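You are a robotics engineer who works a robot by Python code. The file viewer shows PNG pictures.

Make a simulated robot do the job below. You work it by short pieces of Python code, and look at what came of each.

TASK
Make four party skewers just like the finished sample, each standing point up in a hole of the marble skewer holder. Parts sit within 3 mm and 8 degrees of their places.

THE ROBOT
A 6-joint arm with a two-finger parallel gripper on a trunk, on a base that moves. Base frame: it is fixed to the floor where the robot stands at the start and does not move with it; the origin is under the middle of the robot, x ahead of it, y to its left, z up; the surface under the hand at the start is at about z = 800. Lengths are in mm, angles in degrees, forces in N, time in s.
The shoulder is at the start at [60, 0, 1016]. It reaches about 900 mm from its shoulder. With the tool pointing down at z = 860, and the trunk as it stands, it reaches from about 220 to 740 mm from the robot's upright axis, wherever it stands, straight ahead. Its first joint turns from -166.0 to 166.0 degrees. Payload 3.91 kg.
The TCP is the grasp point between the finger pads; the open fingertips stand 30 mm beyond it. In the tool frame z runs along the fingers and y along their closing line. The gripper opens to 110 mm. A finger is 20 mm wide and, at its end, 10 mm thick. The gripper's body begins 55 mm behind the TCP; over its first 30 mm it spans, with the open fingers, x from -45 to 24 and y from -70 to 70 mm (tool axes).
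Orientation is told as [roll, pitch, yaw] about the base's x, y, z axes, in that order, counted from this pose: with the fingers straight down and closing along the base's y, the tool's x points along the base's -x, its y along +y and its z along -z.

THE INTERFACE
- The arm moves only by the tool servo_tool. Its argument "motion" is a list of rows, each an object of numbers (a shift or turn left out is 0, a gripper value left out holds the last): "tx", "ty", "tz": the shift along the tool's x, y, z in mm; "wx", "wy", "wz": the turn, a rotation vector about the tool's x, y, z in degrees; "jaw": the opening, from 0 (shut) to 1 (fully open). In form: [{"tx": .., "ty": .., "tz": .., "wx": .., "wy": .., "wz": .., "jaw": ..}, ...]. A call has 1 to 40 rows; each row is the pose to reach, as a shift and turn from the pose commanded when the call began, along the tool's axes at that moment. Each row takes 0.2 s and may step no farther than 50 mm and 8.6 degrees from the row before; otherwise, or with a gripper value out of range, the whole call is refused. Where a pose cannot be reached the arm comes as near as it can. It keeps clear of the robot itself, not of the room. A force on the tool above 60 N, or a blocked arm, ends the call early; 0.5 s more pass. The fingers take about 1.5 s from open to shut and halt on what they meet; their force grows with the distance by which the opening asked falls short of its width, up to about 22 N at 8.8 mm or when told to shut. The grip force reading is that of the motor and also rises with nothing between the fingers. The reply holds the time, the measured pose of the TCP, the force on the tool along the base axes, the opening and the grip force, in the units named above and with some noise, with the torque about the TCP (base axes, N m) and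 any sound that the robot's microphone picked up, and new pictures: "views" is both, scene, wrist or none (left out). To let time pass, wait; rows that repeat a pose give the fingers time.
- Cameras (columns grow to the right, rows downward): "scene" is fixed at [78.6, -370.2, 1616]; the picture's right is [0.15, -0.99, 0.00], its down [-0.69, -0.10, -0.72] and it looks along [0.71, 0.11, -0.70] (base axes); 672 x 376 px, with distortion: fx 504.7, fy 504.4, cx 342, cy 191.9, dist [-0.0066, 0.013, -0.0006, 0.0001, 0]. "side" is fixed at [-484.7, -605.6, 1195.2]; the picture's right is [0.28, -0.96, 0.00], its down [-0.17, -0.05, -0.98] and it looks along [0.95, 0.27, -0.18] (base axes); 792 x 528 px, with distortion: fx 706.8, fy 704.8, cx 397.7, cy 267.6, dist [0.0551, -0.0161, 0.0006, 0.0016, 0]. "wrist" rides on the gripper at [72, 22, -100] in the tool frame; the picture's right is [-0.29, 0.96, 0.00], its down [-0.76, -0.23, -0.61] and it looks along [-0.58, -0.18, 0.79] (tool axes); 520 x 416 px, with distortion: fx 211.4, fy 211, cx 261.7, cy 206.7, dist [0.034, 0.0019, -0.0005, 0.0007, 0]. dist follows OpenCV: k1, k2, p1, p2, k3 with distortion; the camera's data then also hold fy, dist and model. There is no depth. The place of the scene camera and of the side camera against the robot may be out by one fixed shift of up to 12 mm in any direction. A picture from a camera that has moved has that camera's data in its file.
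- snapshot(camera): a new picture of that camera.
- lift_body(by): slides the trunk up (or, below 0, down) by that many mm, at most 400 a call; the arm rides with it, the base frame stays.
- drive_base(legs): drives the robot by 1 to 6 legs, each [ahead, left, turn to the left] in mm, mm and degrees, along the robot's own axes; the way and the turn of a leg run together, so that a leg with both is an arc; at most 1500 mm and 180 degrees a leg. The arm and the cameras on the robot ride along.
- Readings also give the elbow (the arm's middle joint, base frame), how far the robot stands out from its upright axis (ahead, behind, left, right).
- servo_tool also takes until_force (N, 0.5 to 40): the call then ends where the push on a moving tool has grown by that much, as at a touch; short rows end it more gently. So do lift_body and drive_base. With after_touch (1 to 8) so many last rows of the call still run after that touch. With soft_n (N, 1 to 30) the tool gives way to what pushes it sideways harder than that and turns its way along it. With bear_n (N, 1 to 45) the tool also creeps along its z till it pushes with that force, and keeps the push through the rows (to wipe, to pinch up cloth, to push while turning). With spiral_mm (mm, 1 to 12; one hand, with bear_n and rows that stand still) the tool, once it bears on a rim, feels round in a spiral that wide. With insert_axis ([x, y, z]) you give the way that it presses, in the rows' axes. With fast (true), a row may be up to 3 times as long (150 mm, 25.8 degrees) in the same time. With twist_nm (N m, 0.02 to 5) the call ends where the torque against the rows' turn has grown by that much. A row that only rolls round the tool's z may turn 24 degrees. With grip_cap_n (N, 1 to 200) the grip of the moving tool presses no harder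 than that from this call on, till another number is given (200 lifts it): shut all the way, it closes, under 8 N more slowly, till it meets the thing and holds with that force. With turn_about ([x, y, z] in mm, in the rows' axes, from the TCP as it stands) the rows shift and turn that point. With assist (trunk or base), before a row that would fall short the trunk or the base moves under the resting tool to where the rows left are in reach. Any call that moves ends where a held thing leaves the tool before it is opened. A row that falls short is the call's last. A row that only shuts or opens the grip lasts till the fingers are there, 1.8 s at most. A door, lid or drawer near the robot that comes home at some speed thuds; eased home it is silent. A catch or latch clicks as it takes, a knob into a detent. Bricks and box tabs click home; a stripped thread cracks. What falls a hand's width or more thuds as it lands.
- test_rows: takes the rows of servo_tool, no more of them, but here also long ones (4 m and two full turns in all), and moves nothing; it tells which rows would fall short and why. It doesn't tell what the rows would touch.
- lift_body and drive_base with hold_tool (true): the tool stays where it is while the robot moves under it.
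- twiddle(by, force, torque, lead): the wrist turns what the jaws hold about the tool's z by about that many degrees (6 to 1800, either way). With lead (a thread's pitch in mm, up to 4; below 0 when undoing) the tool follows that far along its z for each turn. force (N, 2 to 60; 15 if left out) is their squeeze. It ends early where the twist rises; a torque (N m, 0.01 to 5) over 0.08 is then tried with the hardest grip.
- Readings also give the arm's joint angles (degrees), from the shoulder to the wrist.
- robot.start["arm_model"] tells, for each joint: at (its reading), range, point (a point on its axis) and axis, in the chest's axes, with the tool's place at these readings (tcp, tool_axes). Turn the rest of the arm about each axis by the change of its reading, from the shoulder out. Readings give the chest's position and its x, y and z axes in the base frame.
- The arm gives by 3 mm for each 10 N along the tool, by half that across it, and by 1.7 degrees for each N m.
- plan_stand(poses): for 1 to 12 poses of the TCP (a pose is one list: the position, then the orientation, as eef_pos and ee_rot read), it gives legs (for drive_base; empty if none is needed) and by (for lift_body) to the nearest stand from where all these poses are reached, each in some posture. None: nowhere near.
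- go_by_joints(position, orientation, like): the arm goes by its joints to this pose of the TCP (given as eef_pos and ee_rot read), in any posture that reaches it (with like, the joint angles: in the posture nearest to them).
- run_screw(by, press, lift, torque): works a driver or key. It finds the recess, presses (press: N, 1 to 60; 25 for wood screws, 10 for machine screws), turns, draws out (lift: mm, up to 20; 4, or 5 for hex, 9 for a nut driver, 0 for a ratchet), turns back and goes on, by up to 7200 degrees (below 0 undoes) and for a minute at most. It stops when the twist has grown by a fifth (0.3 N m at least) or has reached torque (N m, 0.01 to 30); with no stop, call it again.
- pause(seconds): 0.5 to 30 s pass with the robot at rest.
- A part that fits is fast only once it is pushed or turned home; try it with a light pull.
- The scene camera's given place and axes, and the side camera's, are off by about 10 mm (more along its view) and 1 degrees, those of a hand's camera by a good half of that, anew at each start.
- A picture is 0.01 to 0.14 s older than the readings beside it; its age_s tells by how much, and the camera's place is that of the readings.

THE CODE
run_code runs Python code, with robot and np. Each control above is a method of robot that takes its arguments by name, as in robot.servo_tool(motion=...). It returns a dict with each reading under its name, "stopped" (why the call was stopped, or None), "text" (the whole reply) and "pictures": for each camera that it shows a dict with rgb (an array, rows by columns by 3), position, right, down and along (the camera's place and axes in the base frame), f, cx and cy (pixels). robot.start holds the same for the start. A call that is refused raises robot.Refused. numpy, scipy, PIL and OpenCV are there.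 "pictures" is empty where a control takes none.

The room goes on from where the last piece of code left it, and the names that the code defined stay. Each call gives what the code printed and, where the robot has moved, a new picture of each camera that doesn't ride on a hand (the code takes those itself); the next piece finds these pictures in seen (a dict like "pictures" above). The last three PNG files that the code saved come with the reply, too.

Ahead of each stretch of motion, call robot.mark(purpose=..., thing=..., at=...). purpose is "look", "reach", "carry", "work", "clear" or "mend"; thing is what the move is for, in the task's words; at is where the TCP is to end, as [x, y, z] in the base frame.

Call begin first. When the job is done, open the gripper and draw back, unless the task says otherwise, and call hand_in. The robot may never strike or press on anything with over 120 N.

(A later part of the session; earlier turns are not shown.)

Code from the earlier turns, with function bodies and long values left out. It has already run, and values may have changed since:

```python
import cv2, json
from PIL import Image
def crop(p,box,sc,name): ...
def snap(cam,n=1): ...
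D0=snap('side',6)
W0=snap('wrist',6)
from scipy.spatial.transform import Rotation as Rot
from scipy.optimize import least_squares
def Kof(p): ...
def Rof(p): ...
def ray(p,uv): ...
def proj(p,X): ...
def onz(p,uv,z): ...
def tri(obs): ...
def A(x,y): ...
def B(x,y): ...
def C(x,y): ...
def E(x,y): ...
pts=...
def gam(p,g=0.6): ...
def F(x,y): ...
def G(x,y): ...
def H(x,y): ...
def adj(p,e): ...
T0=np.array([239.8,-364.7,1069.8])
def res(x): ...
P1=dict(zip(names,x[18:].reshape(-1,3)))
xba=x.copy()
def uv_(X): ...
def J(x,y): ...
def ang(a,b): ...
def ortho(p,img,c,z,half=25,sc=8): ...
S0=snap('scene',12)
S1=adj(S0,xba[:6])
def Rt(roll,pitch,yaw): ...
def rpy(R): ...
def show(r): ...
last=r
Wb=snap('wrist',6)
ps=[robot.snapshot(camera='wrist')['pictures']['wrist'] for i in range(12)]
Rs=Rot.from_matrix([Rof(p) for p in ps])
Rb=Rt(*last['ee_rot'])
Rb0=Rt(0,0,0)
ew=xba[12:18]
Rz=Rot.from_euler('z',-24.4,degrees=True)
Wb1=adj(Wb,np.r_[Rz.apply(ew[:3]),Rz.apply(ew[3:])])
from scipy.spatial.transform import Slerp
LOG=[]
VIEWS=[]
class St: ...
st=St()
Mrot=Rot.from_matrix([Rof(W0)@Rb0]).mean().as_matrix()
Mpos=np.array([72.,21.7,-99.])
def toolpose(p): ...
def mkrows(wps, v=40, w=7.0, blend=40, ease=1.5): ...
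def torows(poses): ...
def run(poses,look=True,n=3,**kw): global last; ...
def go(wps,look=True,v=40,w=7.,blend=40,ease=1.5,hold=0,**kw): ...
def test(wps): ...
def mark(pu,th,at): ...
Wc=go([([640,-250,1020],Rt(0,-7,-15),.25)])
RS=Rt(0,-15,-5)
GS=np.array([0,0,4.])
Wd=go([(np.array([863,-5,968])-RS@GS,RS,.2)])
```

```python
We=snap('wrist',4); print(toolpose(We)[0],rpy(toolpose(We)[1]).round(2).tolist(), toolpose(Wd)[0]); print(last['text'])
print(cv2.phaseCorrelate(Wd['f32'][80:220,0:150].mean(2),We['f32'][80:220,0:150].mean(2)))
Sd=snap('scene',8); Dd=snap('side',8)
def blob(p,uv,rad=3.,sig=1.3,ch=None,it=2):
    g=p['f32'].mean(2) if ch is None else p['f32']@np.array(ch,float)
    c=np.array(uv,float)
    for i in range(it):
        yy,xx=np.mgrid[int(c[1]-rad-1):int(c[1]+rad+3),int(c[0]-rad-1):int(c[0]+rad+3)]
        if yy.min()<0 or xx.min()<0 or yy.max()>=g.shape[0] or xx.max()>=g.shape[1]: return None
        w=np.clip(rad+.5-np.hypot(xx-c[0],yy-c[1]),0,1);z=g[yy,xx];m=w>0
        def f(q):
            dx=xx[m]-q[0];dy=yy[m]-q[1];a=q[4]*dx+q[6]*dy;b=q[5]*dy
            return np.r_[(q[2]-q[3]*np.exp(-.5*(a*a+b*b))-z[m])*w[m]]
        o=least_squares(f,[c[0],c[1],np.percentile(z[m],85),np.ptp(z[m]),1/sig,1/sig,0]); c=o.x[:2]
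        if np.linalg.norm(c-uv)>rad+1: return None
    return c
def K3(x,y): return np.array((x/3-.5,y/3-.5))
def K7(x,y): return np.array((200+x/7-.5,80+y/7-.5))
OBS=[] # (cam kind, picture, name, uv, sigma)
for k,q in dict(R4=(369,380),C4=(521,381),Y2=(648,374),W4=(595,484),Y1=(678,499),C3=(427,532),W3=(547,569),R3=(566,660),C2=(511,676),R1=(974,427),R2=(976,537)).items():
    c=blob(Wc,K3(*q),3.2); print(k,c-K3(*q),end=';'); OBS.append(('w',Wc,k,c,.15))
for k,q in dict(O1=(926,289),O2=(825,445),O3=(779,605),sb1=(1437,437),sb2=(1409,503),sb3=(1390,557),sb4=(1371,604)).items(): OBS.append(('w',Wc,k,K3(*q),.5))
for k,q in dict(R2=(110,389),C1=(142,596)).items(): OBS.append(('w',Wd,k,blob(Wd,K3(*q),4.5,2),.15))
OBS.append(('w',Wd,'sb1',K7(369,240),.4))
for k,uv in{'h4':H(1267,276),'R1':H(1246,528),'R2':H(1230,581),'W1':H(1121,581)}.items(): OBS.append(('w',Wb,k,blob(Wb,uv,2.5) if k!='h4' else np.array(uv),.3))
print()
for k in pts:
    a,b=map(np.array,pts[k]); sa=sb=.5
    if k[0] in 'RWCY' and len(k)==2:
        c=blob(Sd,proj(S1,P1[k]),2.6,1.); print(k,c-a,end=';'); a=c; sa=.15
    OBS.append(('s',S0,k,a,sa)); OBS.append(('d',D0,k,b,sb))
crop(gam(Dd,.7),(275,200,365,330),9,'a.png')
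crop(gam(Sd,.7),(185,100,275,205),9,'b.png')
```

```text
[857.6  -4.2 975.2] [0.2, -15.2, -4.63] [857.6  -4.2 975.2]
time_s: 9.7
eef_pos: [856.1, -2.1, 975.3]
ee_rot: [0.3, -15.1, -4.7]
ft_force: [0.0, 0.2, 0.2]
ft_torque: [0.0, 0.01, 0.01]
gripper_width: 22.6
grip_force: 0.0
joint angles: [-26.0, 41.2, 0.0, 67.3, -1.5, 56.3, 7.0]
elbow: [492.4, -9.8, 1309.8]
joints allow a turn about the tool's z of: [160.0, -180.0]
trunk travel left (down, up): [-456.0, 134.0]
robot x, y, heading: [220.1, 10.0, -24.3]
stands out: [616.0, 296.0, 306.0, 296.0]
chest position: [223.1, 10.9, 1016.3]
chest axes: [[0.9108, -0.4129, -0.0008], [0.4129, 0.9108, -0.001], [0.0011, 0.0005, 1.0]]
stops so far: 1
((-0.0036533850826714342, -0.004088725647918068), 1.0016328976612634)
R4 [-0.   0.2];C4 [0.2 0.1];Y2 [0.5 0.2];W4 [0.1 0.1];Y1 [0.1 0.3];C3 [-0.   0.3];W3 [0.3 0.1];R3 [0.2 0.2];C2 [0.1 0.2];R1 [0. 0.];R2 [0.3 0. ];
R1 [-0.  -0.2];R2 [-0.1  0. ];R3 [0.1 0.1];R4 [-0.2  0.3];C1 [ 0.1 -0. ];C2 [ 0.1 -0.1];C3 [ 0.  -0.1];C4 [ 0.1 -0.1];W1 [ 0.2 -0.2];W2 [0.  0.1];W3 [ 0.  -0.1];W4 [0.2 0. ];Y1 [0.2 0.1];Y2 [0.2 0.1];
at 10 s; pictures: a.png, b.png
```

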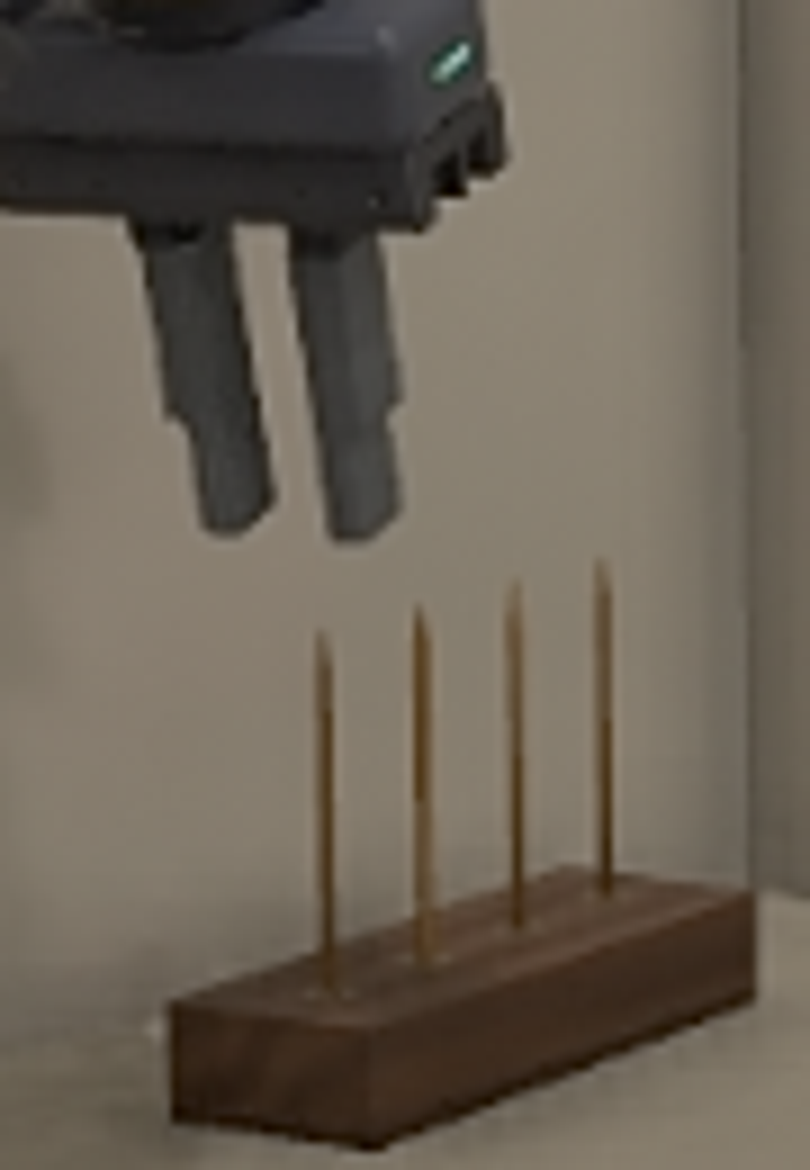

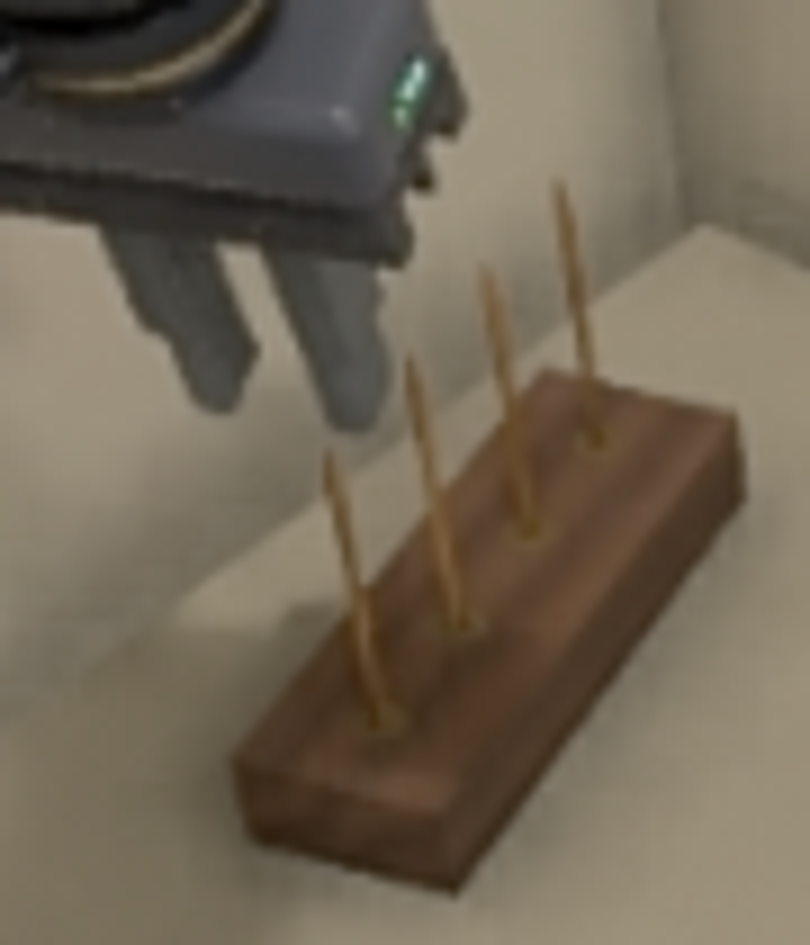

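```python
def L9(x,y): return np.array((275+x/9-.5,200+y/9-.5))
def M9(x,y): return np.array((185+x/9-.5,100+y/9-.5))
OBS+= [('d',D0,'st3',L9(515,577),.5),('s',S0,'st3',M9(485,262),.5),('w',Wc,'st4',K3(1491,718),.7),('w',Wc,'st3',K3(1526,671),.7)]
P1['st3']=np.array([941,-23,917.])
TOBS=[('w',Wd,[10,-11.3,30],K7(243,677),.5),('w',Wd,[-10,-11.3,30],K7(301,815),.5),('w',Wd,[10,11.3,30],K7(468,610),1.),
('w',W0,[10,-55,30],H(453,478),.5),('w',W0,[-10,-55,30],H(481,523),.5),('w',W0,[10,55,30],H(826,377),.5),('w',W0,[-10,55,30],H(832,437),.7),
('d',Wd,[0,16.3,30],L9(238,524),.7),('d',Wd,[0,-16.3,30],L9(364,531),.7),('s',Wd,[0,16.3,30],M9(224,385),1.),('s',Wd,[0,-16.3,30],M9(360,402),1.)]
TOBS=[(a,b,np.array(c,float),np.array(d),e) for a,b,c,d,e in TOBS]
def wadj(p,e,pe=None):
    tp,R=toolpose(p); q=adj(p,np.r_[R@e[:3],R@e[3:6]])
    return q if pe is None else adj(q,pe)
class Cal: pass
cal=Cal(); cal.s=xba[:6].copy(); cal.d=xba[6:12].copy(); cal.w=np.zeros(6); cal.P=dict(P1); cal.pe={}
GROUPS=[['h1','h2','h3','h4','m1','m2','m3'],['sb1','sb2','sb3','sb4'],['R1','R2','R3','R4'],['C1','C2','C3','C4'],['W1','W2','W3','W4'],['O1','O2','O3','O4'],['bd1','bd2','bd3'],['tc','tc2']]
def BA(sp=.5,sr=.1,verbose=True):
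    nm=sorted({o[2] for o in OBS}); ix={k:i for i,k in enumerate(nm)}
    vs=[]; 
    for o in OBS:
        if o[0]=='w' and not any(o[1] is v for v in vs): vs.append(o[1])
    grp={}
    for o in OBS:
        key=o[0] if o[0]!='w' else [i for i,v in enumerate(vs) if v is o[1]][0]
        grp.setdefault(key,[]).append(o)
    grp={k:(np.array([ix[o[2]] for o in g]),np.array([o[3] for o in g],float),np.array([o[4] for o in g])[:,None]) for k,g in grp.items()}
    nv=len(vs); tps=[toolpose(o[1]) for o in TOBS]
    def res(x,det=False):
        pe=x[18:18+6*nv].reshape(-1,6);X=x[18+6*nv:].reshape(-1,3)
        cams={'s':adj(S0,x[:6]),'d':adj(D0,x[6:12])}
        for i,v in enumerate(vs): cams[i]=wadj(v,x[12:18],pe[i])
        r=[x[:3]/12,x[3:6]/1,x[6:9]/12,x[9:12]/1,x[12:15]/5,x[15:18]/.6,(pe[:,:3]/sp).ravel(),(pe[:,3:]/sr).ravel()];D={}
        for k,(ii,uv,sg) in grp.items():
            e=proj(cams[k],X[ii])-uv; r.append((e/sg).ravel()); D[k]=e
        te=[]
        for (c,v,q,uv,sg),(tp,R) in zip(TOBS,tps):
            e=proj(wadj(v,x[12:18]) if c=='w' else cams[c],tp+R@q)-uv; r.append(e/sg); te.append(e)
        for g in GROUPS:
            z=X[[ix[k] for k in g],2]; r.append((z-z.mean())/.4)
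        if det: return D,te,pe,X
        return np.concatenate(r)
    x0=np.r_[cal.s,cal.d,cal.w,np.concatenate([cal.pe.get(id(v),np.zeros(6)) for v in vs]),np.array([cal.P[k] for k in nm]).ravel()]
    o=least_squares(res,x0,loss='soft_l1',f_scale=2.,max_nfev=25);x=o.x;D,te,pe,X=res(x,True)
    cal.s,cal.d,cal.w=x[:6],x[6:12],x[12:18];cal.P.update(dict(zip(nm,X)));cal.pe={id(v):pe[i] for i,v in enumerate(vs)}
    cal.S=adj(S0,cal.s);cal.D=adj(D0,cal.d)
    if verbose:
        sd=np.sqrt(np.diag(np.linalg.inv(o.jac.T@o.jac)))
        print('cost',o.cost,len(o.fun),len(x));print(np.round(x[:18].reshape(3,6),2).tolist(),'sd w',sd[12:18].round(2).tolist())
        print('rms',{k:round(float(np.sqrt((e**2).mean())),2) for k,e in D.items()});print('pe',pe.round(2).tolist());print('tool',np.array(te).round(1).tolist())
BA(.02,.005); BA(.7,.1)
for k in cal.P: print(k,cal.P[k],end='; ')
```

```text
cost 194.5142485511397 308 159
[[-10.53, 8.66, -10.08, -0.32, -0.21, -1.38], [-2.83, 4.46, -0.58, 0.19, 0.16, 0.41], [4.65, 5.83, -10.49, -0.27, 0.9, 0.07]] sd w [0.71, 0.47, 1.16, 0.11, 0.16, 0.06]
rms {0: 0.55, 1: 0.58, 2: 0.95, 's': 0.33, 'd': 0.3}
pe [[-0.01, 0.0, -0.01, 0.0, 0.01, 0.0], [-0.0, -0.0, 0.0, -0.0, 0.0, -0.0], [0.0, -0.0, 0.0, 0.0, -0.0, -0.0]]
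tool [[3.3, 0.0], [4.1, 1.7], [0.5, 1.4], [3.9, 0.1], [4.8, 1.6], [-1.5, 0.5], [-0.9, 1.5], [1.2, -1.0], [1.0, -0.9], [1.2, -3.0], [0.8, -2.8]]
cost 41.230579189649795 308 159
[[-11.16, 7.4, -6.03, -0.32, -0.33, -1.44], [-10.08, 3.06, -2.53, 0.07, -0.01, 0.29], [3.39, 6.37, -5.01, -0.13, 0.01, -0.12]] sd w [0.52, 0.44, 0.67, 0.12, 0.16, 0.12]
rms {0: 0.13, 1: 0.05, 2: 0.11, 's': 0.17, 'd': 0.18}
pe [[-0.17, 0.29, 0.71, -0.03, 0.03, 0.08], [0.09, -0.21, -0.03, 0.03, 0.01, -0.02], [0.48, -0.25, 0.35, -0.01, -0.08, -0.12]]
tool [[0.5, -1.1], [1.6, 1.2], [-1.3, 0.2], [-0.7, -0.7], [1.0, 1.4], [-1.0, -1.2], [-0.5, 0.6], [0.2, -1.1], [-0.1, -1.0], [0.5, -0.5], [0.1, -0.4]]
h1 [637.6  36.  825.9]; h2 [604.3 -25.6 825.9]; h3 [570.5 -87.3 825.9]; h4 [ 536.5 -149.2  825.9]; sb1 [877.5  -4.3 828.9]; sb2 [917.1 -13.2 828.9]; sb3 [956.3 -20.7 828.9]; sb4 [994.9 -29.2 828.9]; st1 [879.3  -3.6 917.4]; st2 [918.4 -12.3 916.6]; st4 [994.1 -30.  916.6]; samtip [634.5 159.1 917.6]; R1 [ 741.8 -193.   835.7]; R2 [ 805.  -214.1  835.6]; R3 [ 754.  -471.5  835.6]; R4 [ 578.1 -409.7  835.5]; C1 [ 884.4 -334.7  822.1]; C2 [ 754.  -526.7  822. ]; C3 [ 646.4 -471.2  821.8]; C4 [ 614.6 -362.7  821.8]; W1 [ 755.9 -278.5  829.6]; W2 [ 760.  -427.6  829.6]; W3 [ 696.6 -429.8  829.7]; W4 [ 669.9 -368.1  829.6]; O1 [ 679.1 -188.1  820.6]; O2 [ 719.3 -260.1  820.6]; O3 [ 800.7 -339.1  820.6]; O4 [ 822.7 -501.2  820.5]; G1 [ 766.5 -369.8  821. ]; G2 [ 828.1 -409.7  820.7]; Y1 [ 700.1 -338.8  829.5]; Y2 [ 641.3 -308.1  829.3]; bd1 [ 687.3 -117.   808.3]; bd2 [ 967.3 -266.4  808.3]; bd3 [ 787.8 -597.2  808.2]; m1 [621.3  88.5 825.8]; m2 [691.1  51.7 825.9]; m3 [ 552.2 -203.1  825.7]; tc [595.3 269.6 796.7]; tc2 [1137.2  -20.1  796.8]; st3 [955.7 -21.5 917.5];
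at 10 s; pictures: none, as the robot has not moved
```

```python
cal.pe={}; BA(.05,.01); print([cal.P[k] for k in('h1','h4','sb1','st1','sb4')])
BA(.5,.06); print([cal.P[k] for k in('h1','h4','sb1','st1','sb4')])
from PIL import ImageDraw
def overlay(p,cam,box,sc,name,segs=(),dots=(),g=.8):
    im=Image.fromarray(gam(p,g)).crop(box); im=im.resize((int(im.width*sc),int(im.height*sc)),Image.BICUBIC); d=ImageDraw.Draw(im)
    T=lambda X:(proj(cam,X)+.5-np.array(box[:2]))*sc
    for a,b in segs: d.line([tuple(T(np.array(a)+(np.array(b)-np.array(a))*t)) for t in np.linspace(0,1,6)],fill=(0,255,255),width=1)
    for a in dots:
        x,y=T(a); d.line([x-5,y,x+5,y],fill=(255,0,255)); d.line([x,y-5,x,y+5],fill=(255,0,255))
    if name: im.save(name)
    return im
def pads(p,w):
    tp,R=toolpose(p); o=[]
    for s in(-1,1):
        c=[tp+R@np.array([x,s*w/2,z]) for x,z in[(10,0),(10,30),(-10,30),(-10,0)]]; o+=[(c[i],c[i+1]) for i in range(3)]
    return o
overlay(Wd,wadj(Wd,cal.w),(200,80,340,240),7,'a.png',pads(Wd,22.6),[cal.P[k] for k in('sb1','st1','sb2','st2')])
```

```text
cost 53.53414440766633 308 159
[[-10.92, 8.27, -6.44, -0.25, -0.29, -1.61], [-11.15, 6.75, -2.89, 0.09, 0.0, 0.11], [3.26, 6.53, -5.28, -0.18, 0.07, 0.03]] sd w [0.48, 0.34, 0.65, 0.09, 0.13, 0.05]
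rms {0: 0.18, 1: 0.23, 2: 0.33, 's': 0.2, 'd': 0.19}
pe [[-0.02, 0.03, -0.01, 0.0, 0.01, 0.0], [0.01, -0.01, 0.01, -0.0, -0.0, 0.0], [0.01, -0.02, 0.01, -0.0, -0.0, -0.01]]
tool [[0.5, -1.0], [1.7, 1.2], [-1.4, 0.2], [-0.6, -0.5], [1.1, 1.5], [-1.2, -1.4], [-0.7, 0.4], [-0.2, -1.3], [-0.4, -1.2], [0.1, -0.5], [-0.3, -0.4]]
[array([638.5,  36.3, 825.4]), array([ 536. , -148.6,  825.4]), array([878.2,  -4.5, 827.9]), array([880.1,  -4.1, 916.7]), array([996.4, -29.9, 828. ])]
cost 43.281717379512884 308 159
[[-11.78, 7.81, -7.57, -0.27, -0.39, -1.51], [-9.89, 4.86, -3.57, 0.09, -0.04, 0.22], [3.42, 6.4, -5.12, -0.16, 0.01, -0.06]] sd w [0.5, 0.4, 0.67, 0.11, 0.15, 0.09]
rms {0: 0.13, 1: 0.09, 2: 0.12, 's': 0.17, 'd': 0.18}
pe [[-0.27, 0.37, 0.34, -0.01, 0.03, 0.05], [0.12, -0.14, -0.05, 0.02, 0.0, -0.01], [0.33, -0.25, 0.23, -0.01, -0.04, -0.07]]
tool [[0.5, -1.0], [1.7, 1.2], [-1.3, 0.2], [-0.7, -0.6], [1.0, 1.4], [-1.1, -1.3], [-0.6, 0.5], [0.1, -1.2], [-0.1, -1.0], [0.4, -0.5], [-0.0, -0.4]]
[array([637.9,  36.2, 825.7]), array([ 536.4, -148.9,  825.7]), array([877.7,  -4.3, 828.7]), array([879.6,  -3.7, 917.2]), array([995.3, -29.3, 828.8])]
at 10 s; pictures: a.png
```

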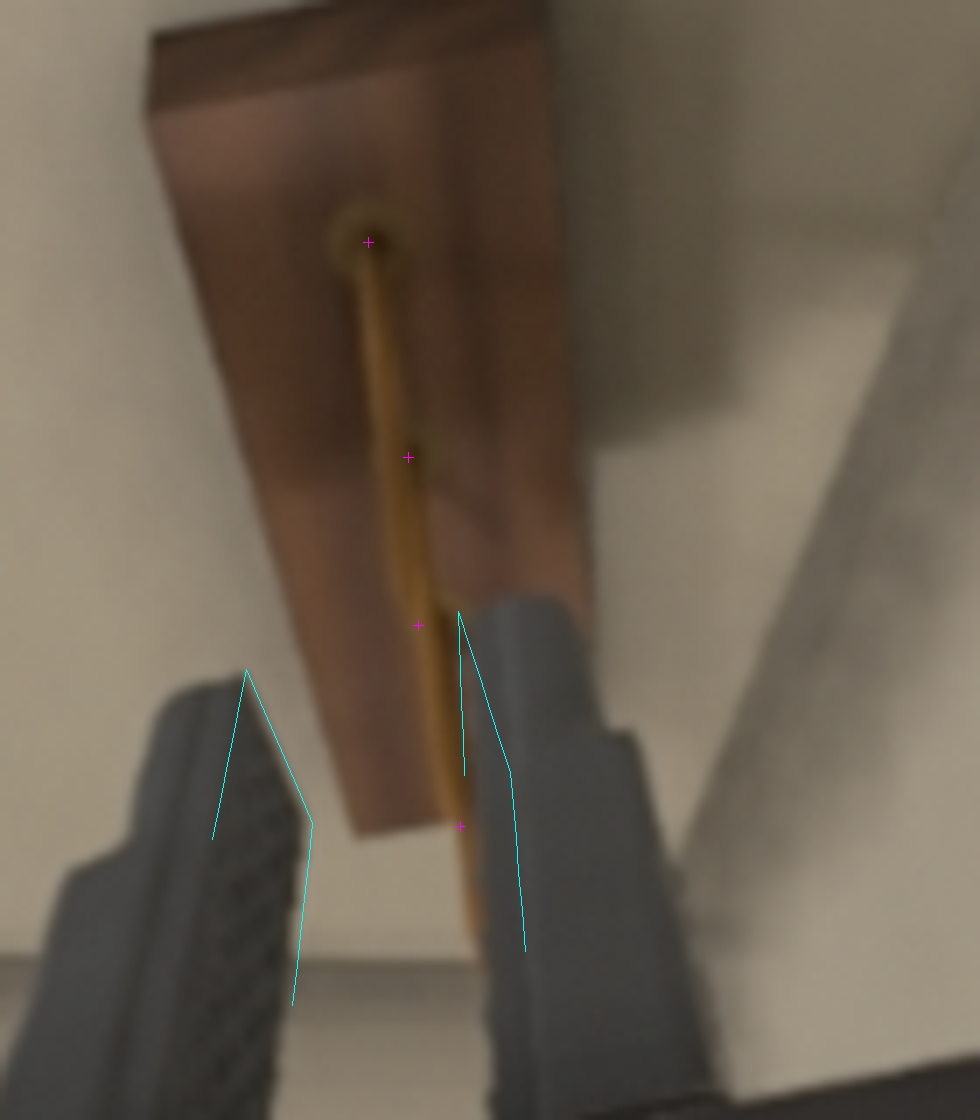

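```python
def cur(): return toolpose(CURV[0])
CURV=[We]
_run=run
def run(poses,look=True,n=3,**kw):
    p=_run(poses,look,n,**kw); CURV[0]=p; return p
def rel(wps):
    # targets given for the measured pose -> commanded
    tp,R=cur(); dp=st.p-tp; dR=st.R@R.T
    return [(np.array(p,float)+dp,None if Q is None else dR@Q,j) for p,Q,j in wps]
def sync(a=.5):
    tp,R=cur(); st.p=st.p+a*(tp-st.p); st.R=Rot.from_rotvec(a*Rot.from_matrix(R@st.R.T).as_rotvec()).as_matrix()@st.R
tp,R=cur(); st.p=tp.copy(); st.R=Rot.from_rotvec(.5*Rot.from_matrix(R@st.R.T).as_rotvec()).as_matrix()@st.R
def stickpt(i,z):
    a,b=cal.P['sb%d'%i],cal.P['st%d'%i]; return a+(b-a)*(z-a[2])/(b[2]-a[2])
g=stickpt(1,891)-RS@GS
mark('reach','skewer stick',g)
Wf=go(rel([(g+[0,0,45],RS,None),(g,RS,.14)]),v=25)
overlay(Wf,wadj(Wf,cal.w),(200,80,340,240),7,'a.png',pads(Wf,Wf['width']),[cal.P[k] for k in('sb1','st1','sb2','st2')])
tp,R=cur(); print(R.T@(stickpt(1,891)-tp))
```

```text
t 11.5 cmd [878.   -3.8 894.9] [ -0.1 -14.9  -5.2] cam-> [879.6  -1.3 894.3] [  0.1 -14.7  -5.2] eef [878.1, -0.8, 894.7] F [-0.7, -0.2, 0.1] w 15.5 0.0 ["joints allow a turn about the tool's z of: [160.0, -180.0]"]
[ 1.2 -2.6  3.1]
at 12 s; pictures: scene, side, a.png
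```

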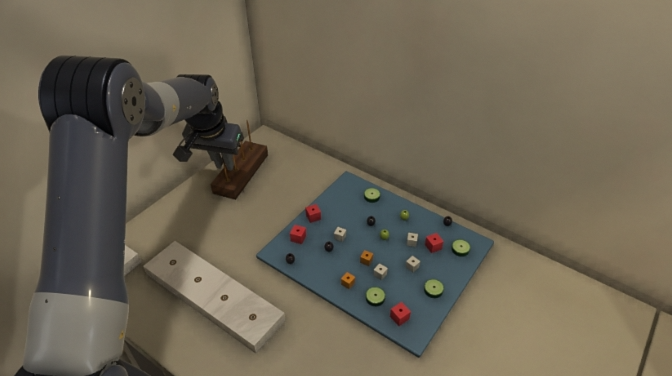

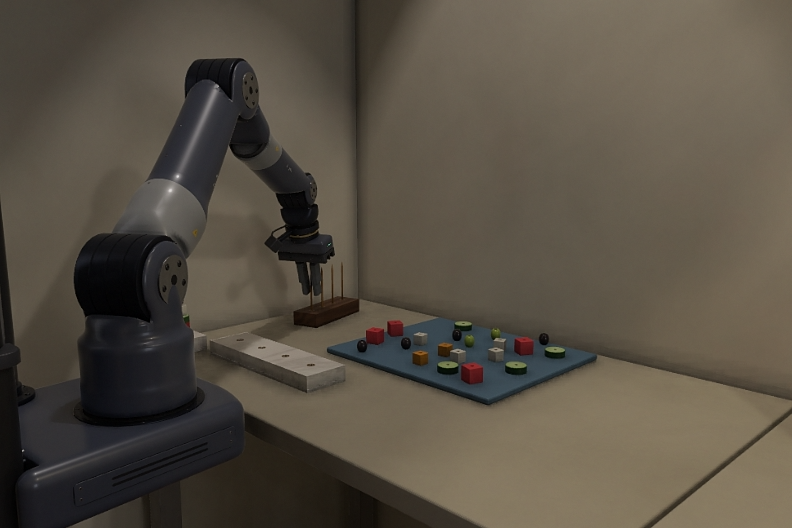

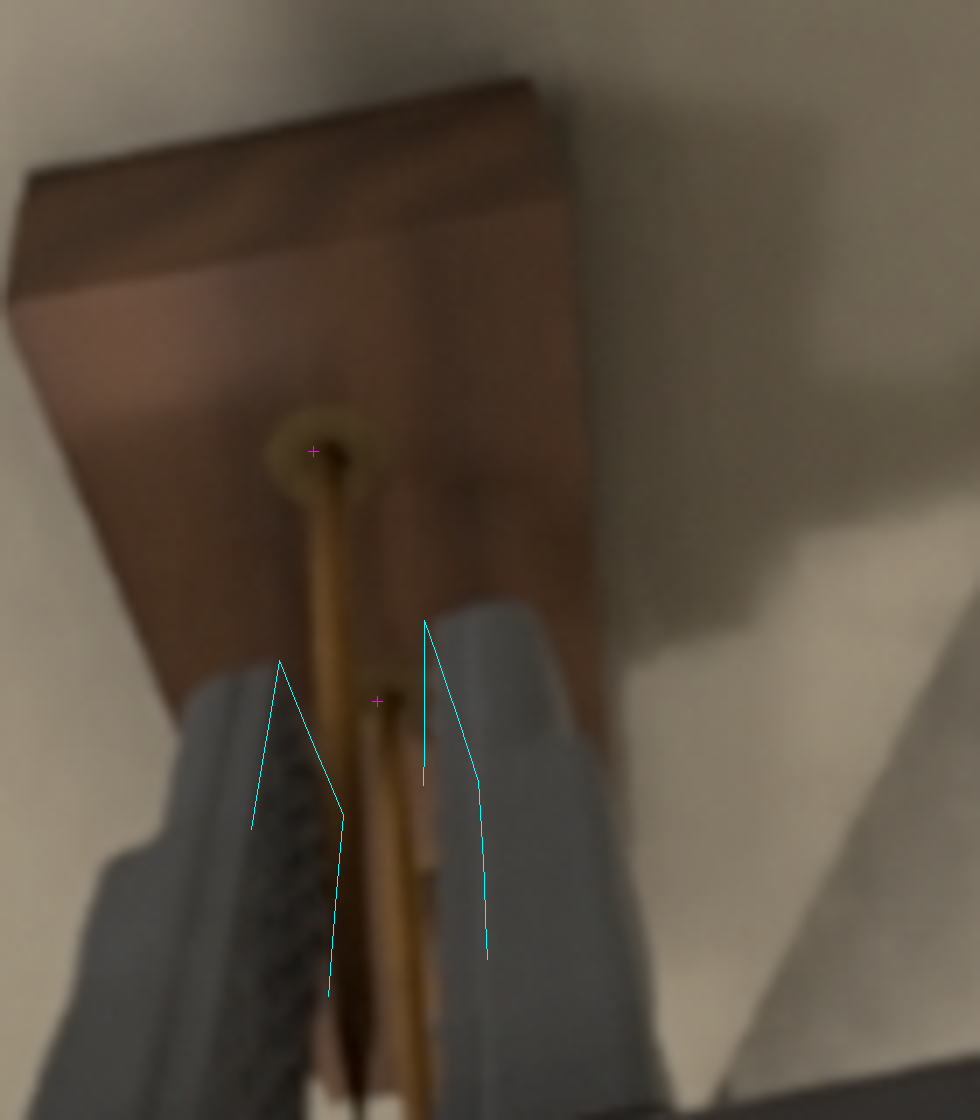

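```python
from scipy.ndimage import map_coordinates
TOBS=[(a,b,c+(np.array([0,np.sign(c[1])*.8,0]) if a=='w' else 0),d,e) for a,b,c,d,e in TOBS]
TOBS+=[('w',Wf,np.array([10,-8.55,30.]),K7(274,665),.5),('w',Wf,np.array([-10,-8.55,30.]),K7(331,806),.6),('w',Wf,np.array([10,8.55,30.]),K7(435,618),.7)]
OBS+=[('w',Wf,'sb1',K7(325,455),.25),('w',Wf,'sb2',K7(388,703),.5)]
BA(.8,.08)
def yel(p):
    f=p['f32']+4; return (f[...,0]*.4+f[...,1]*.6-f[...,2])/f.sum(2)
def lineoff(p,cam,a,b,n=12,half=6,img=None):
    # centre pixels of a stick seen near the segment a-b
    g=yel(p) if img is None else img
    t=np.linspace(0,1,n);uv=proj(cam,np.array(a)+np.outer(t,np.array(b)-np.array(a)));d=uv[-1]-uv[0];d/=np.linalg.norm(d);nr=np.array([-d[1],d[0]])
    s=np.arange(-half,half+.01,.25);out=[]
    for q in uv:
        pr=np.mean([map_coordinates(g,((q+k*d)[1]+s*nr[1],(q+k*d)[0]+s*nr[0]),order=1) for k in(-1,0,1)],0)
        bg=max(pr[:3].mean(),pr[-3:].mean());w=np.clip(pr-(bg+.35*(pr.max()-bg)),0,None);out.append((w*s).sum()/(w.sum()+1e-9))
    out=np.array(out);return uv+out[:,None]*nr,out
cam=wadj(Wf,cal.w,cal.pe[id(Wf)]);uv,off=lineoff(Wf,cam,stickpt(1,838),stickpt(1,868));print(off)
cam0=wadj(Wf,cal.w);tp,R=cur()
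for q,z in zip(uv[::3],np.linspace(838,868,12)[::3]):
    d=ray(cam0,q);X=cam0['position']+d*(stickpt(1,z)[0]-cal.pe[id(Wf)][0]-cam0['position'][0])/d[0];print(R.T@(X-tp))
```

```text
cost 37.995042840427345 324 165
[[-12.72, 8.23, -5.16, -0.31, -0.36, -1.5], [-11.26, 4.78, -0.76, 0.04, 0.01, 0.23], [4.21, 6.72, -6.85, -0.11, 0.04, -0.07]] sd w [0.48, 0.38, 0.61, 0.12, 0.15, 0.11]
rms {0: 0.13, 1: 0.11, 2: 0.1, 's': 0.17, 'd': 0.18, 3: 0.03}
pe [[-0.13, 0.24, 0.43, -0.02, 0.03, 0.05], [0.54, 0.05, 0.05, 0.04, -0.01, -0.01], [0.54, -0.44, 0.38, -0.01, -0.04, -0.08], [-0.37, -0.58, -0.09, -0.01, 0.01, -0.01]]
tool [[-0.2, -0.8], [0.9, 1.1], [-0.2, -0.1], [-0.6, -0.6], [0.9, 1.2], [-0.7, -1.3], [-0.3, 0.2], [0.4, -0.7], [0.2, -0.5], [0.9, -0.3], [0.4, -0.1], [0.0, -0.4], [1.0, 1.3], [-0.3, 0.1]]
[-0.9 -0.8 -0.6 -0.4 -0.5 -0.4  0.1  0.1 -0.1 -0.2 -0.3 -0.4]
[15.8 -1.2 53.5]
[13.6 -1.6 45.9]
[11.4 -1.9 38.2]
[ 9.1 -1.6 30.2]
at 12 s; pictures: none, as the robot has not moved
```

```python
p1=st.p+st.R@np.array([0,-1.4,0])
Wg=run([(p1,st.R,.09),(p1,st.R,0.),(p1,st.R,0.)])
overlay(Wg,wadj(Wg,cal.w),(200,80,340,240),7,'a.png',pads(Wg,4),[cal.P[k] for k in('sb1','st1','sb2','st2')])
```

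```text
t 12.2 cmd [877.8  -5.2 894.9] [ -0.1 -14.9  -5.2] cam-> [877.6  -3.8 894.6] [  0.1 -15.   -5.1] eef [876.9, -2.8, 893.4] F [0.3, -0.3, 0.0] w 2.8 22.2 ['mean force: [0.35, -0.4, 0.3]', "joints allow a turn about the tool's z of: [160.0, -180.0]"]
at 12 s; pictures: scene, side, a.png
```

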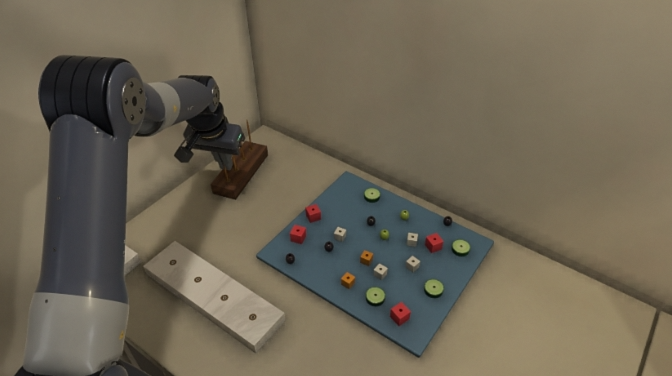

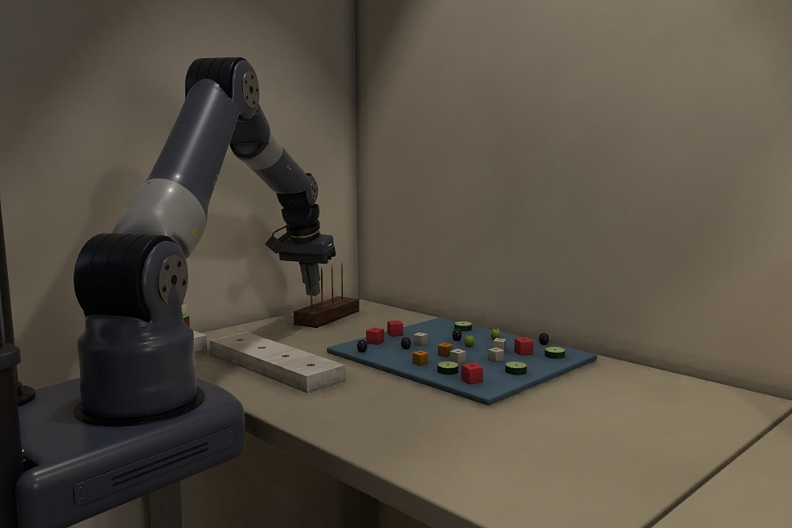

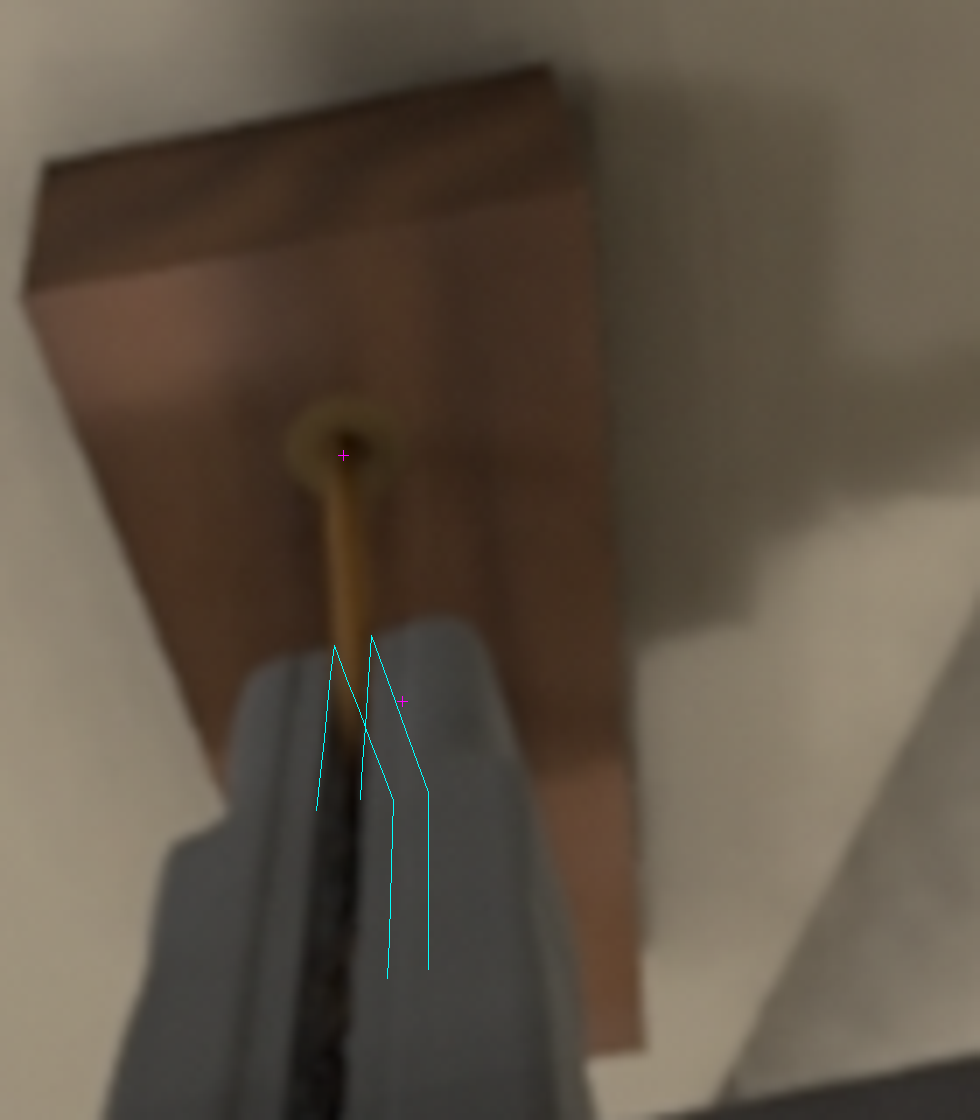

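```python
OBS+=[('w',Wg,'sb1',K7(345,447),.25)]
sync(.4)
tp,R=cur()
g=cal.P['h1']+[0,0,111]-RS@GS*[1,1,0]
mark('carry','skewer stick',g-[0,0,45])
Wh=go([(st.p+[0.6,0,58],None,None),(g+[30,-5,14],RS,None),(g,RS,None)],v=[15,40,15],blend=[18,20])
overlay(Wh,wadj(Wh,cal.w),(0,0,520,300),3,'a.png',[],[cal.P[k] for k in('h1','h2','h3','h4','m1','m2','samtip')])
crop(gam(Wh,.8),(200,80,300,200),9,'b.png')
Dh=snap('side',8);Sh=snap('scene',8)
overlay(Dh,cal.D,(200,240,290,360),9,'c.png',[],[cal.P[k] for k in('h1','h2','h3')],g=.7);
```

```text
t 16.2 cmd [635.9  36.5 938. ] [ -0. -15.  -5.] cam-> [638.3  36.1 937.6] [  0.  -14.8  -5.1] eef [638.6, 38.1, 936.8] F [-0.4, -0.3, -0.2] w 3.2 22.3 ["joints allow a turn about the tool's z of: [150.0, -190.0]"]
at 16 s; pictures: scene, side, a.png, b.png, c.png
```

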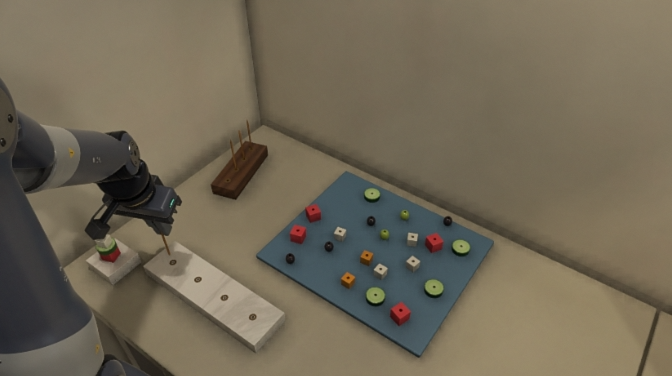

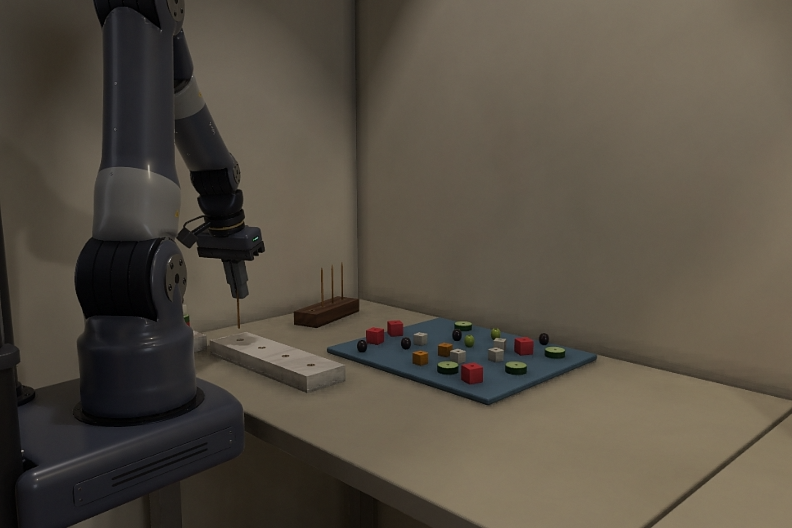

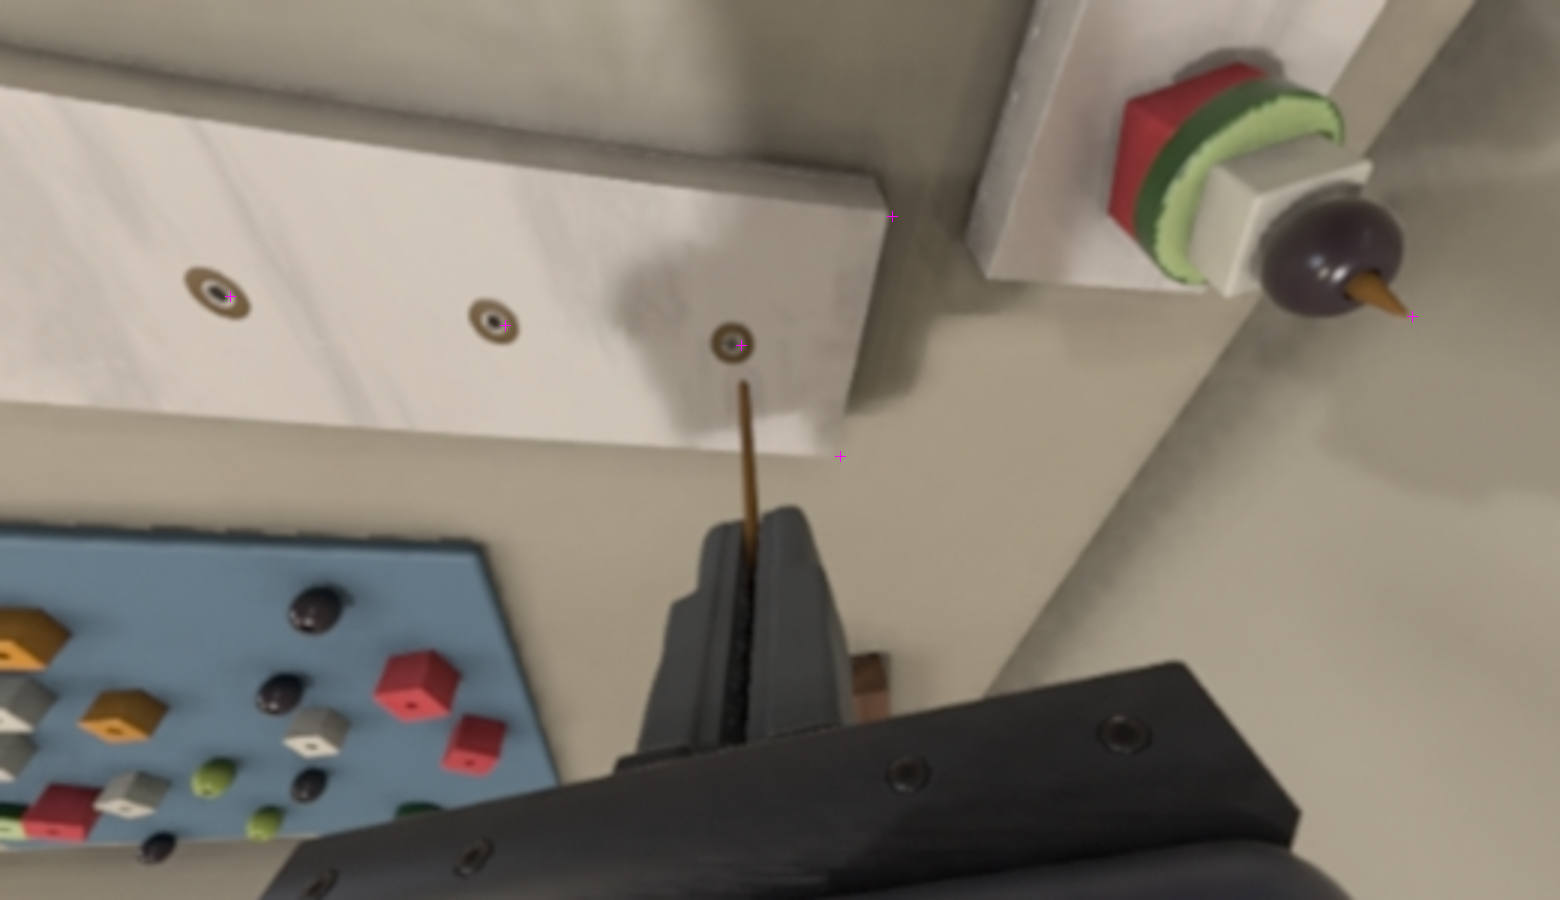

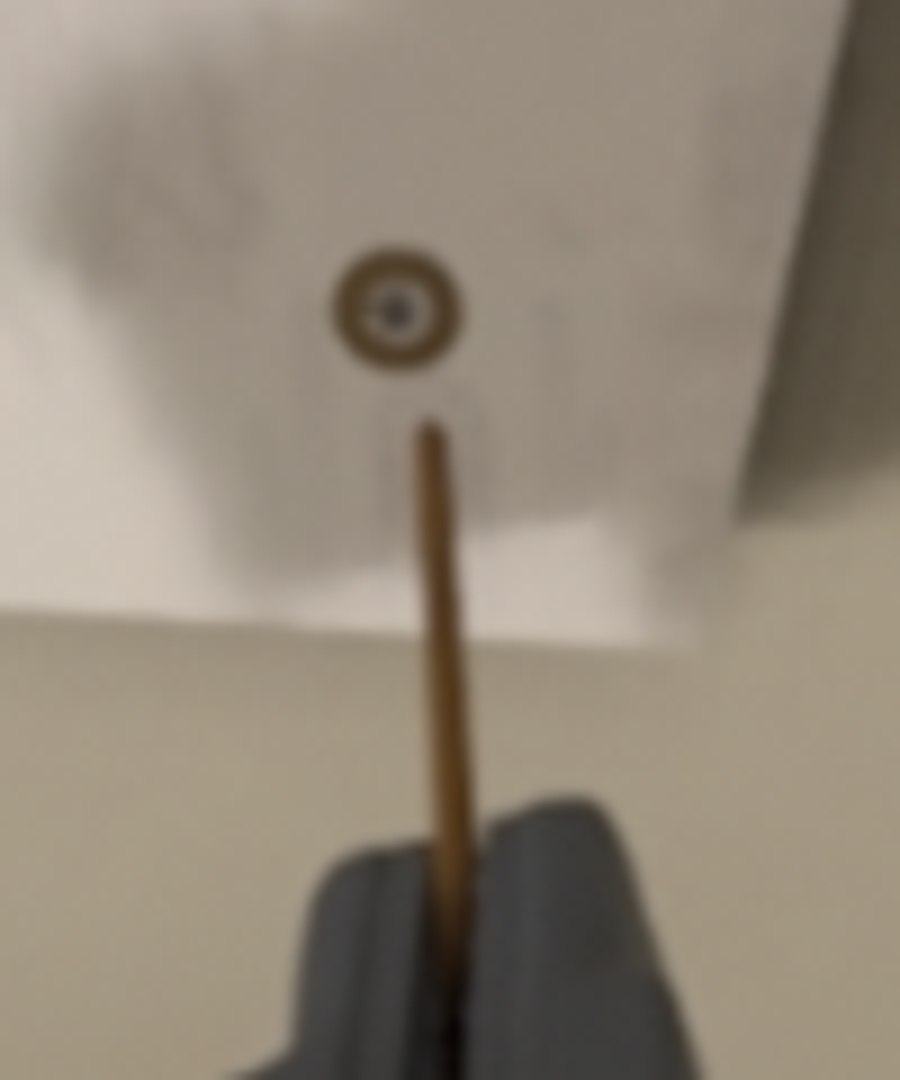

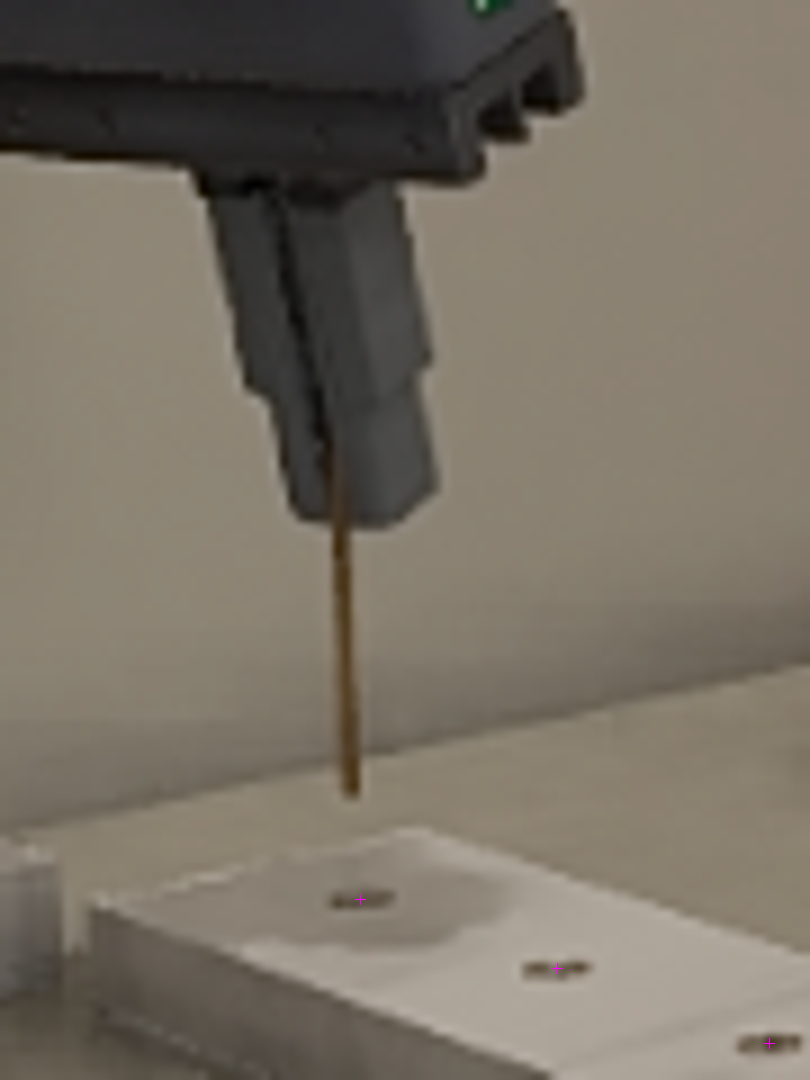

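```python
def ringfit(p,cam,X,rmax=8.5,rmin=1.,img=None,search=5,excl=None):
    # centre (on plane z) of a round mark, by radial symmetry
    g=p['f32'].mean(2) if img is None else img
    rr=np.arange(rmin,rmax,.5);aa=np.radians(np.arange(0,360,10))
    if excl is not None: aa=aa[np.abs((np.degrees(aa)-excl[0]+180)%360-180)>excl[1]]
    off=np.stack([np.outer(rr,np.cos(aa)),np.outer(rr,np.sin(aa)),np.zeros((len(rr),len(aa)))],-1)
    def smp(c):
        uv=proj(cam,(np.r_[c,X[2]]+off).reshape(-1,3)); return map_coordinates(g,(uv[:,1],uv[:,0]),order=1,mode='nearest').reshape(len(rr),-1)
    def sc(c):
        v=smp(c);return ((v-v.mean(1,keepdims=True))**2).mean()/(v.var()+4)
    gr=np.arange(-search,search+.1,1.);c=min([X[:2]+[a,b] for a in gr for b in gr],key=sc)
    o=least_squares(lambda c:(lambda v:(v-np.median(v,1,keepdims=True)).ravel())(smp(c)),c,loss='soft_l1',f_scale=4,diff_step=None,x_scale=1)
    Y=np.r_[o.x,X[2]];return Y,proj(cam,Y),sc(o.x)
cam=wadj(Wh,cal.w)
for k in('h1','h2','h3'):
    Y,uv,s_=ringfit(Wh,cam,cal.P[k]);print(k,Y-cal.P[k],uv,round(s_,2));OBS.append(('w',Wh,k,uv,.12))
for k,q in dict(R1=(411,705),R2=(468,761),W1=(311,746),Y1=(114,730)).items():
    c=blob(Wh,K3(*q),2.8,1.2); print(k,c-K3(*q)); OBS.append(('w',Wh,k,c,.3))
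OBS+=[('w',Wh,'m1',K3(888,211),.5),('w',Wh,'samtip',K3(1411,316),.7),('w',Wh,'O1',K3(316,610),.5),('w',Wh,'O4',K3(157,849),.5)]
# better ring centres in the fixed cameras
OBS=[o for o in OBS if not(o[0] in 'sd' and o[2] in('h1','h2','h3','h4'))]
for k in('h1','h2','h3','h4'):
    for c,p,cm in(('s',S0,cal.S),('d',D0,cal.D)):
        u0=proj(cm,cal.P[k]);yy,xx=np.mgrid[int(u0[1])-5:int(u0[1])+7,int(u0[0])-6:int(u0[0])+8];g=p['f32'][yy,xx,2]
        m=np.hypot((xx-u0[0])/5.8,(yy-u0[1])/(4.5 if c=='s' else 2.8));bg=np.median(g[(m>1)&(m<1.3)]);w=np.clip(bg*.94-g,0,None)*(m<1)
        u=np.array([(w*xx).sum(),(w*yy).sum()])/w.sum();print(k,c,(u-u0).round(2).tolist(),end=';');OBS.append((c,p,k,u,.15))
print();BA(1.,.12)
print([cal.P[k] for k in('h1','h2','h3','h4','sb1','sb4','samtip')])
```

```text
h1 [-1.6 -2.4  0. ] [243.7 114.2] 0.02
h2 [-1.9 -2.5  0. ] [164.3 107. ] 0.03
h3 [-1.6 -2.3  0. ] [72.3 97.5] 0.04
R1 [0.1 0.3]
R2 [0.6 0.6]
W1 [0.2 0.3]
Y1 [0.3 0.4]
h1 s [0.12, 0.24];h1 d [0.09, 0.06];h2 s [0.1, 0.42];h2 d [-0.12, 0.16];h3 s [0.08, 0.16];h3 d [0.13, 0.02];h4 s [0.06, -0.2];h4 d [-0.06, -0.06];
cost 42.26627598401844 360 177
[[-11.37, 6.82, -2.82, -0.32, -0.24, -1.41], [-10.9, 1.32, 1.06, 0.07, 0.08, 0.35], [4.26, 6.61, -6.8, -0.09, 0.04, -0.19]] sd w [0.46, 0.37, 0.58, 0.1, 0.14, 0.13]
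rms {0: 0.13, 1: 0.09, 2: 0.12, 's': 0.18, 'd': 0.19, 3: 0.04, 4: 0.02, 5: 0.13}
pe [[-0.13, -0.24, 0.71, -0.03, 0.05, 0.05], [0.19, -0.05, 0.17, 0.07, 0.01, -0.05], [0.94, -0.56, 0.43, -0.02, -0.05, -0.2], [-0.69, -0.7, -0.25, -0.02, 0.03, -0.03], [0.21, -0.56, 0.27, -0.02, -0.01, -0.01], [0.38, 1.08, -0.26, 0.01, -0.05, 0.12]]
tool [[-0.2, -0.9], [0.9, 1.1], [-0.2, -0.1], [-0.7, -0.8], [0.8, 1.0], [-0.6, -1.1], [-0.3, 0.3], [0.5, -0.6], [0.2, -0.4], [0.9, -0.3], [0.4, -0.2], [0.0, -0.4], [0.9, 1.3], [-0.3, 0.1]]
[array([635.6,  35.4, 827.6]), array([602.3, -26.1, 827.5]), array([569.2, -87.7, 827.4]), array([ 535.8, -149.3,  827.4]), array([876.8,  -3.9, 829.6]), array([994.2, -28.8, 829.6]), array([633. , 159.7, 919.3])]
at 16 s; pictures: none, as the robot has not moved
```

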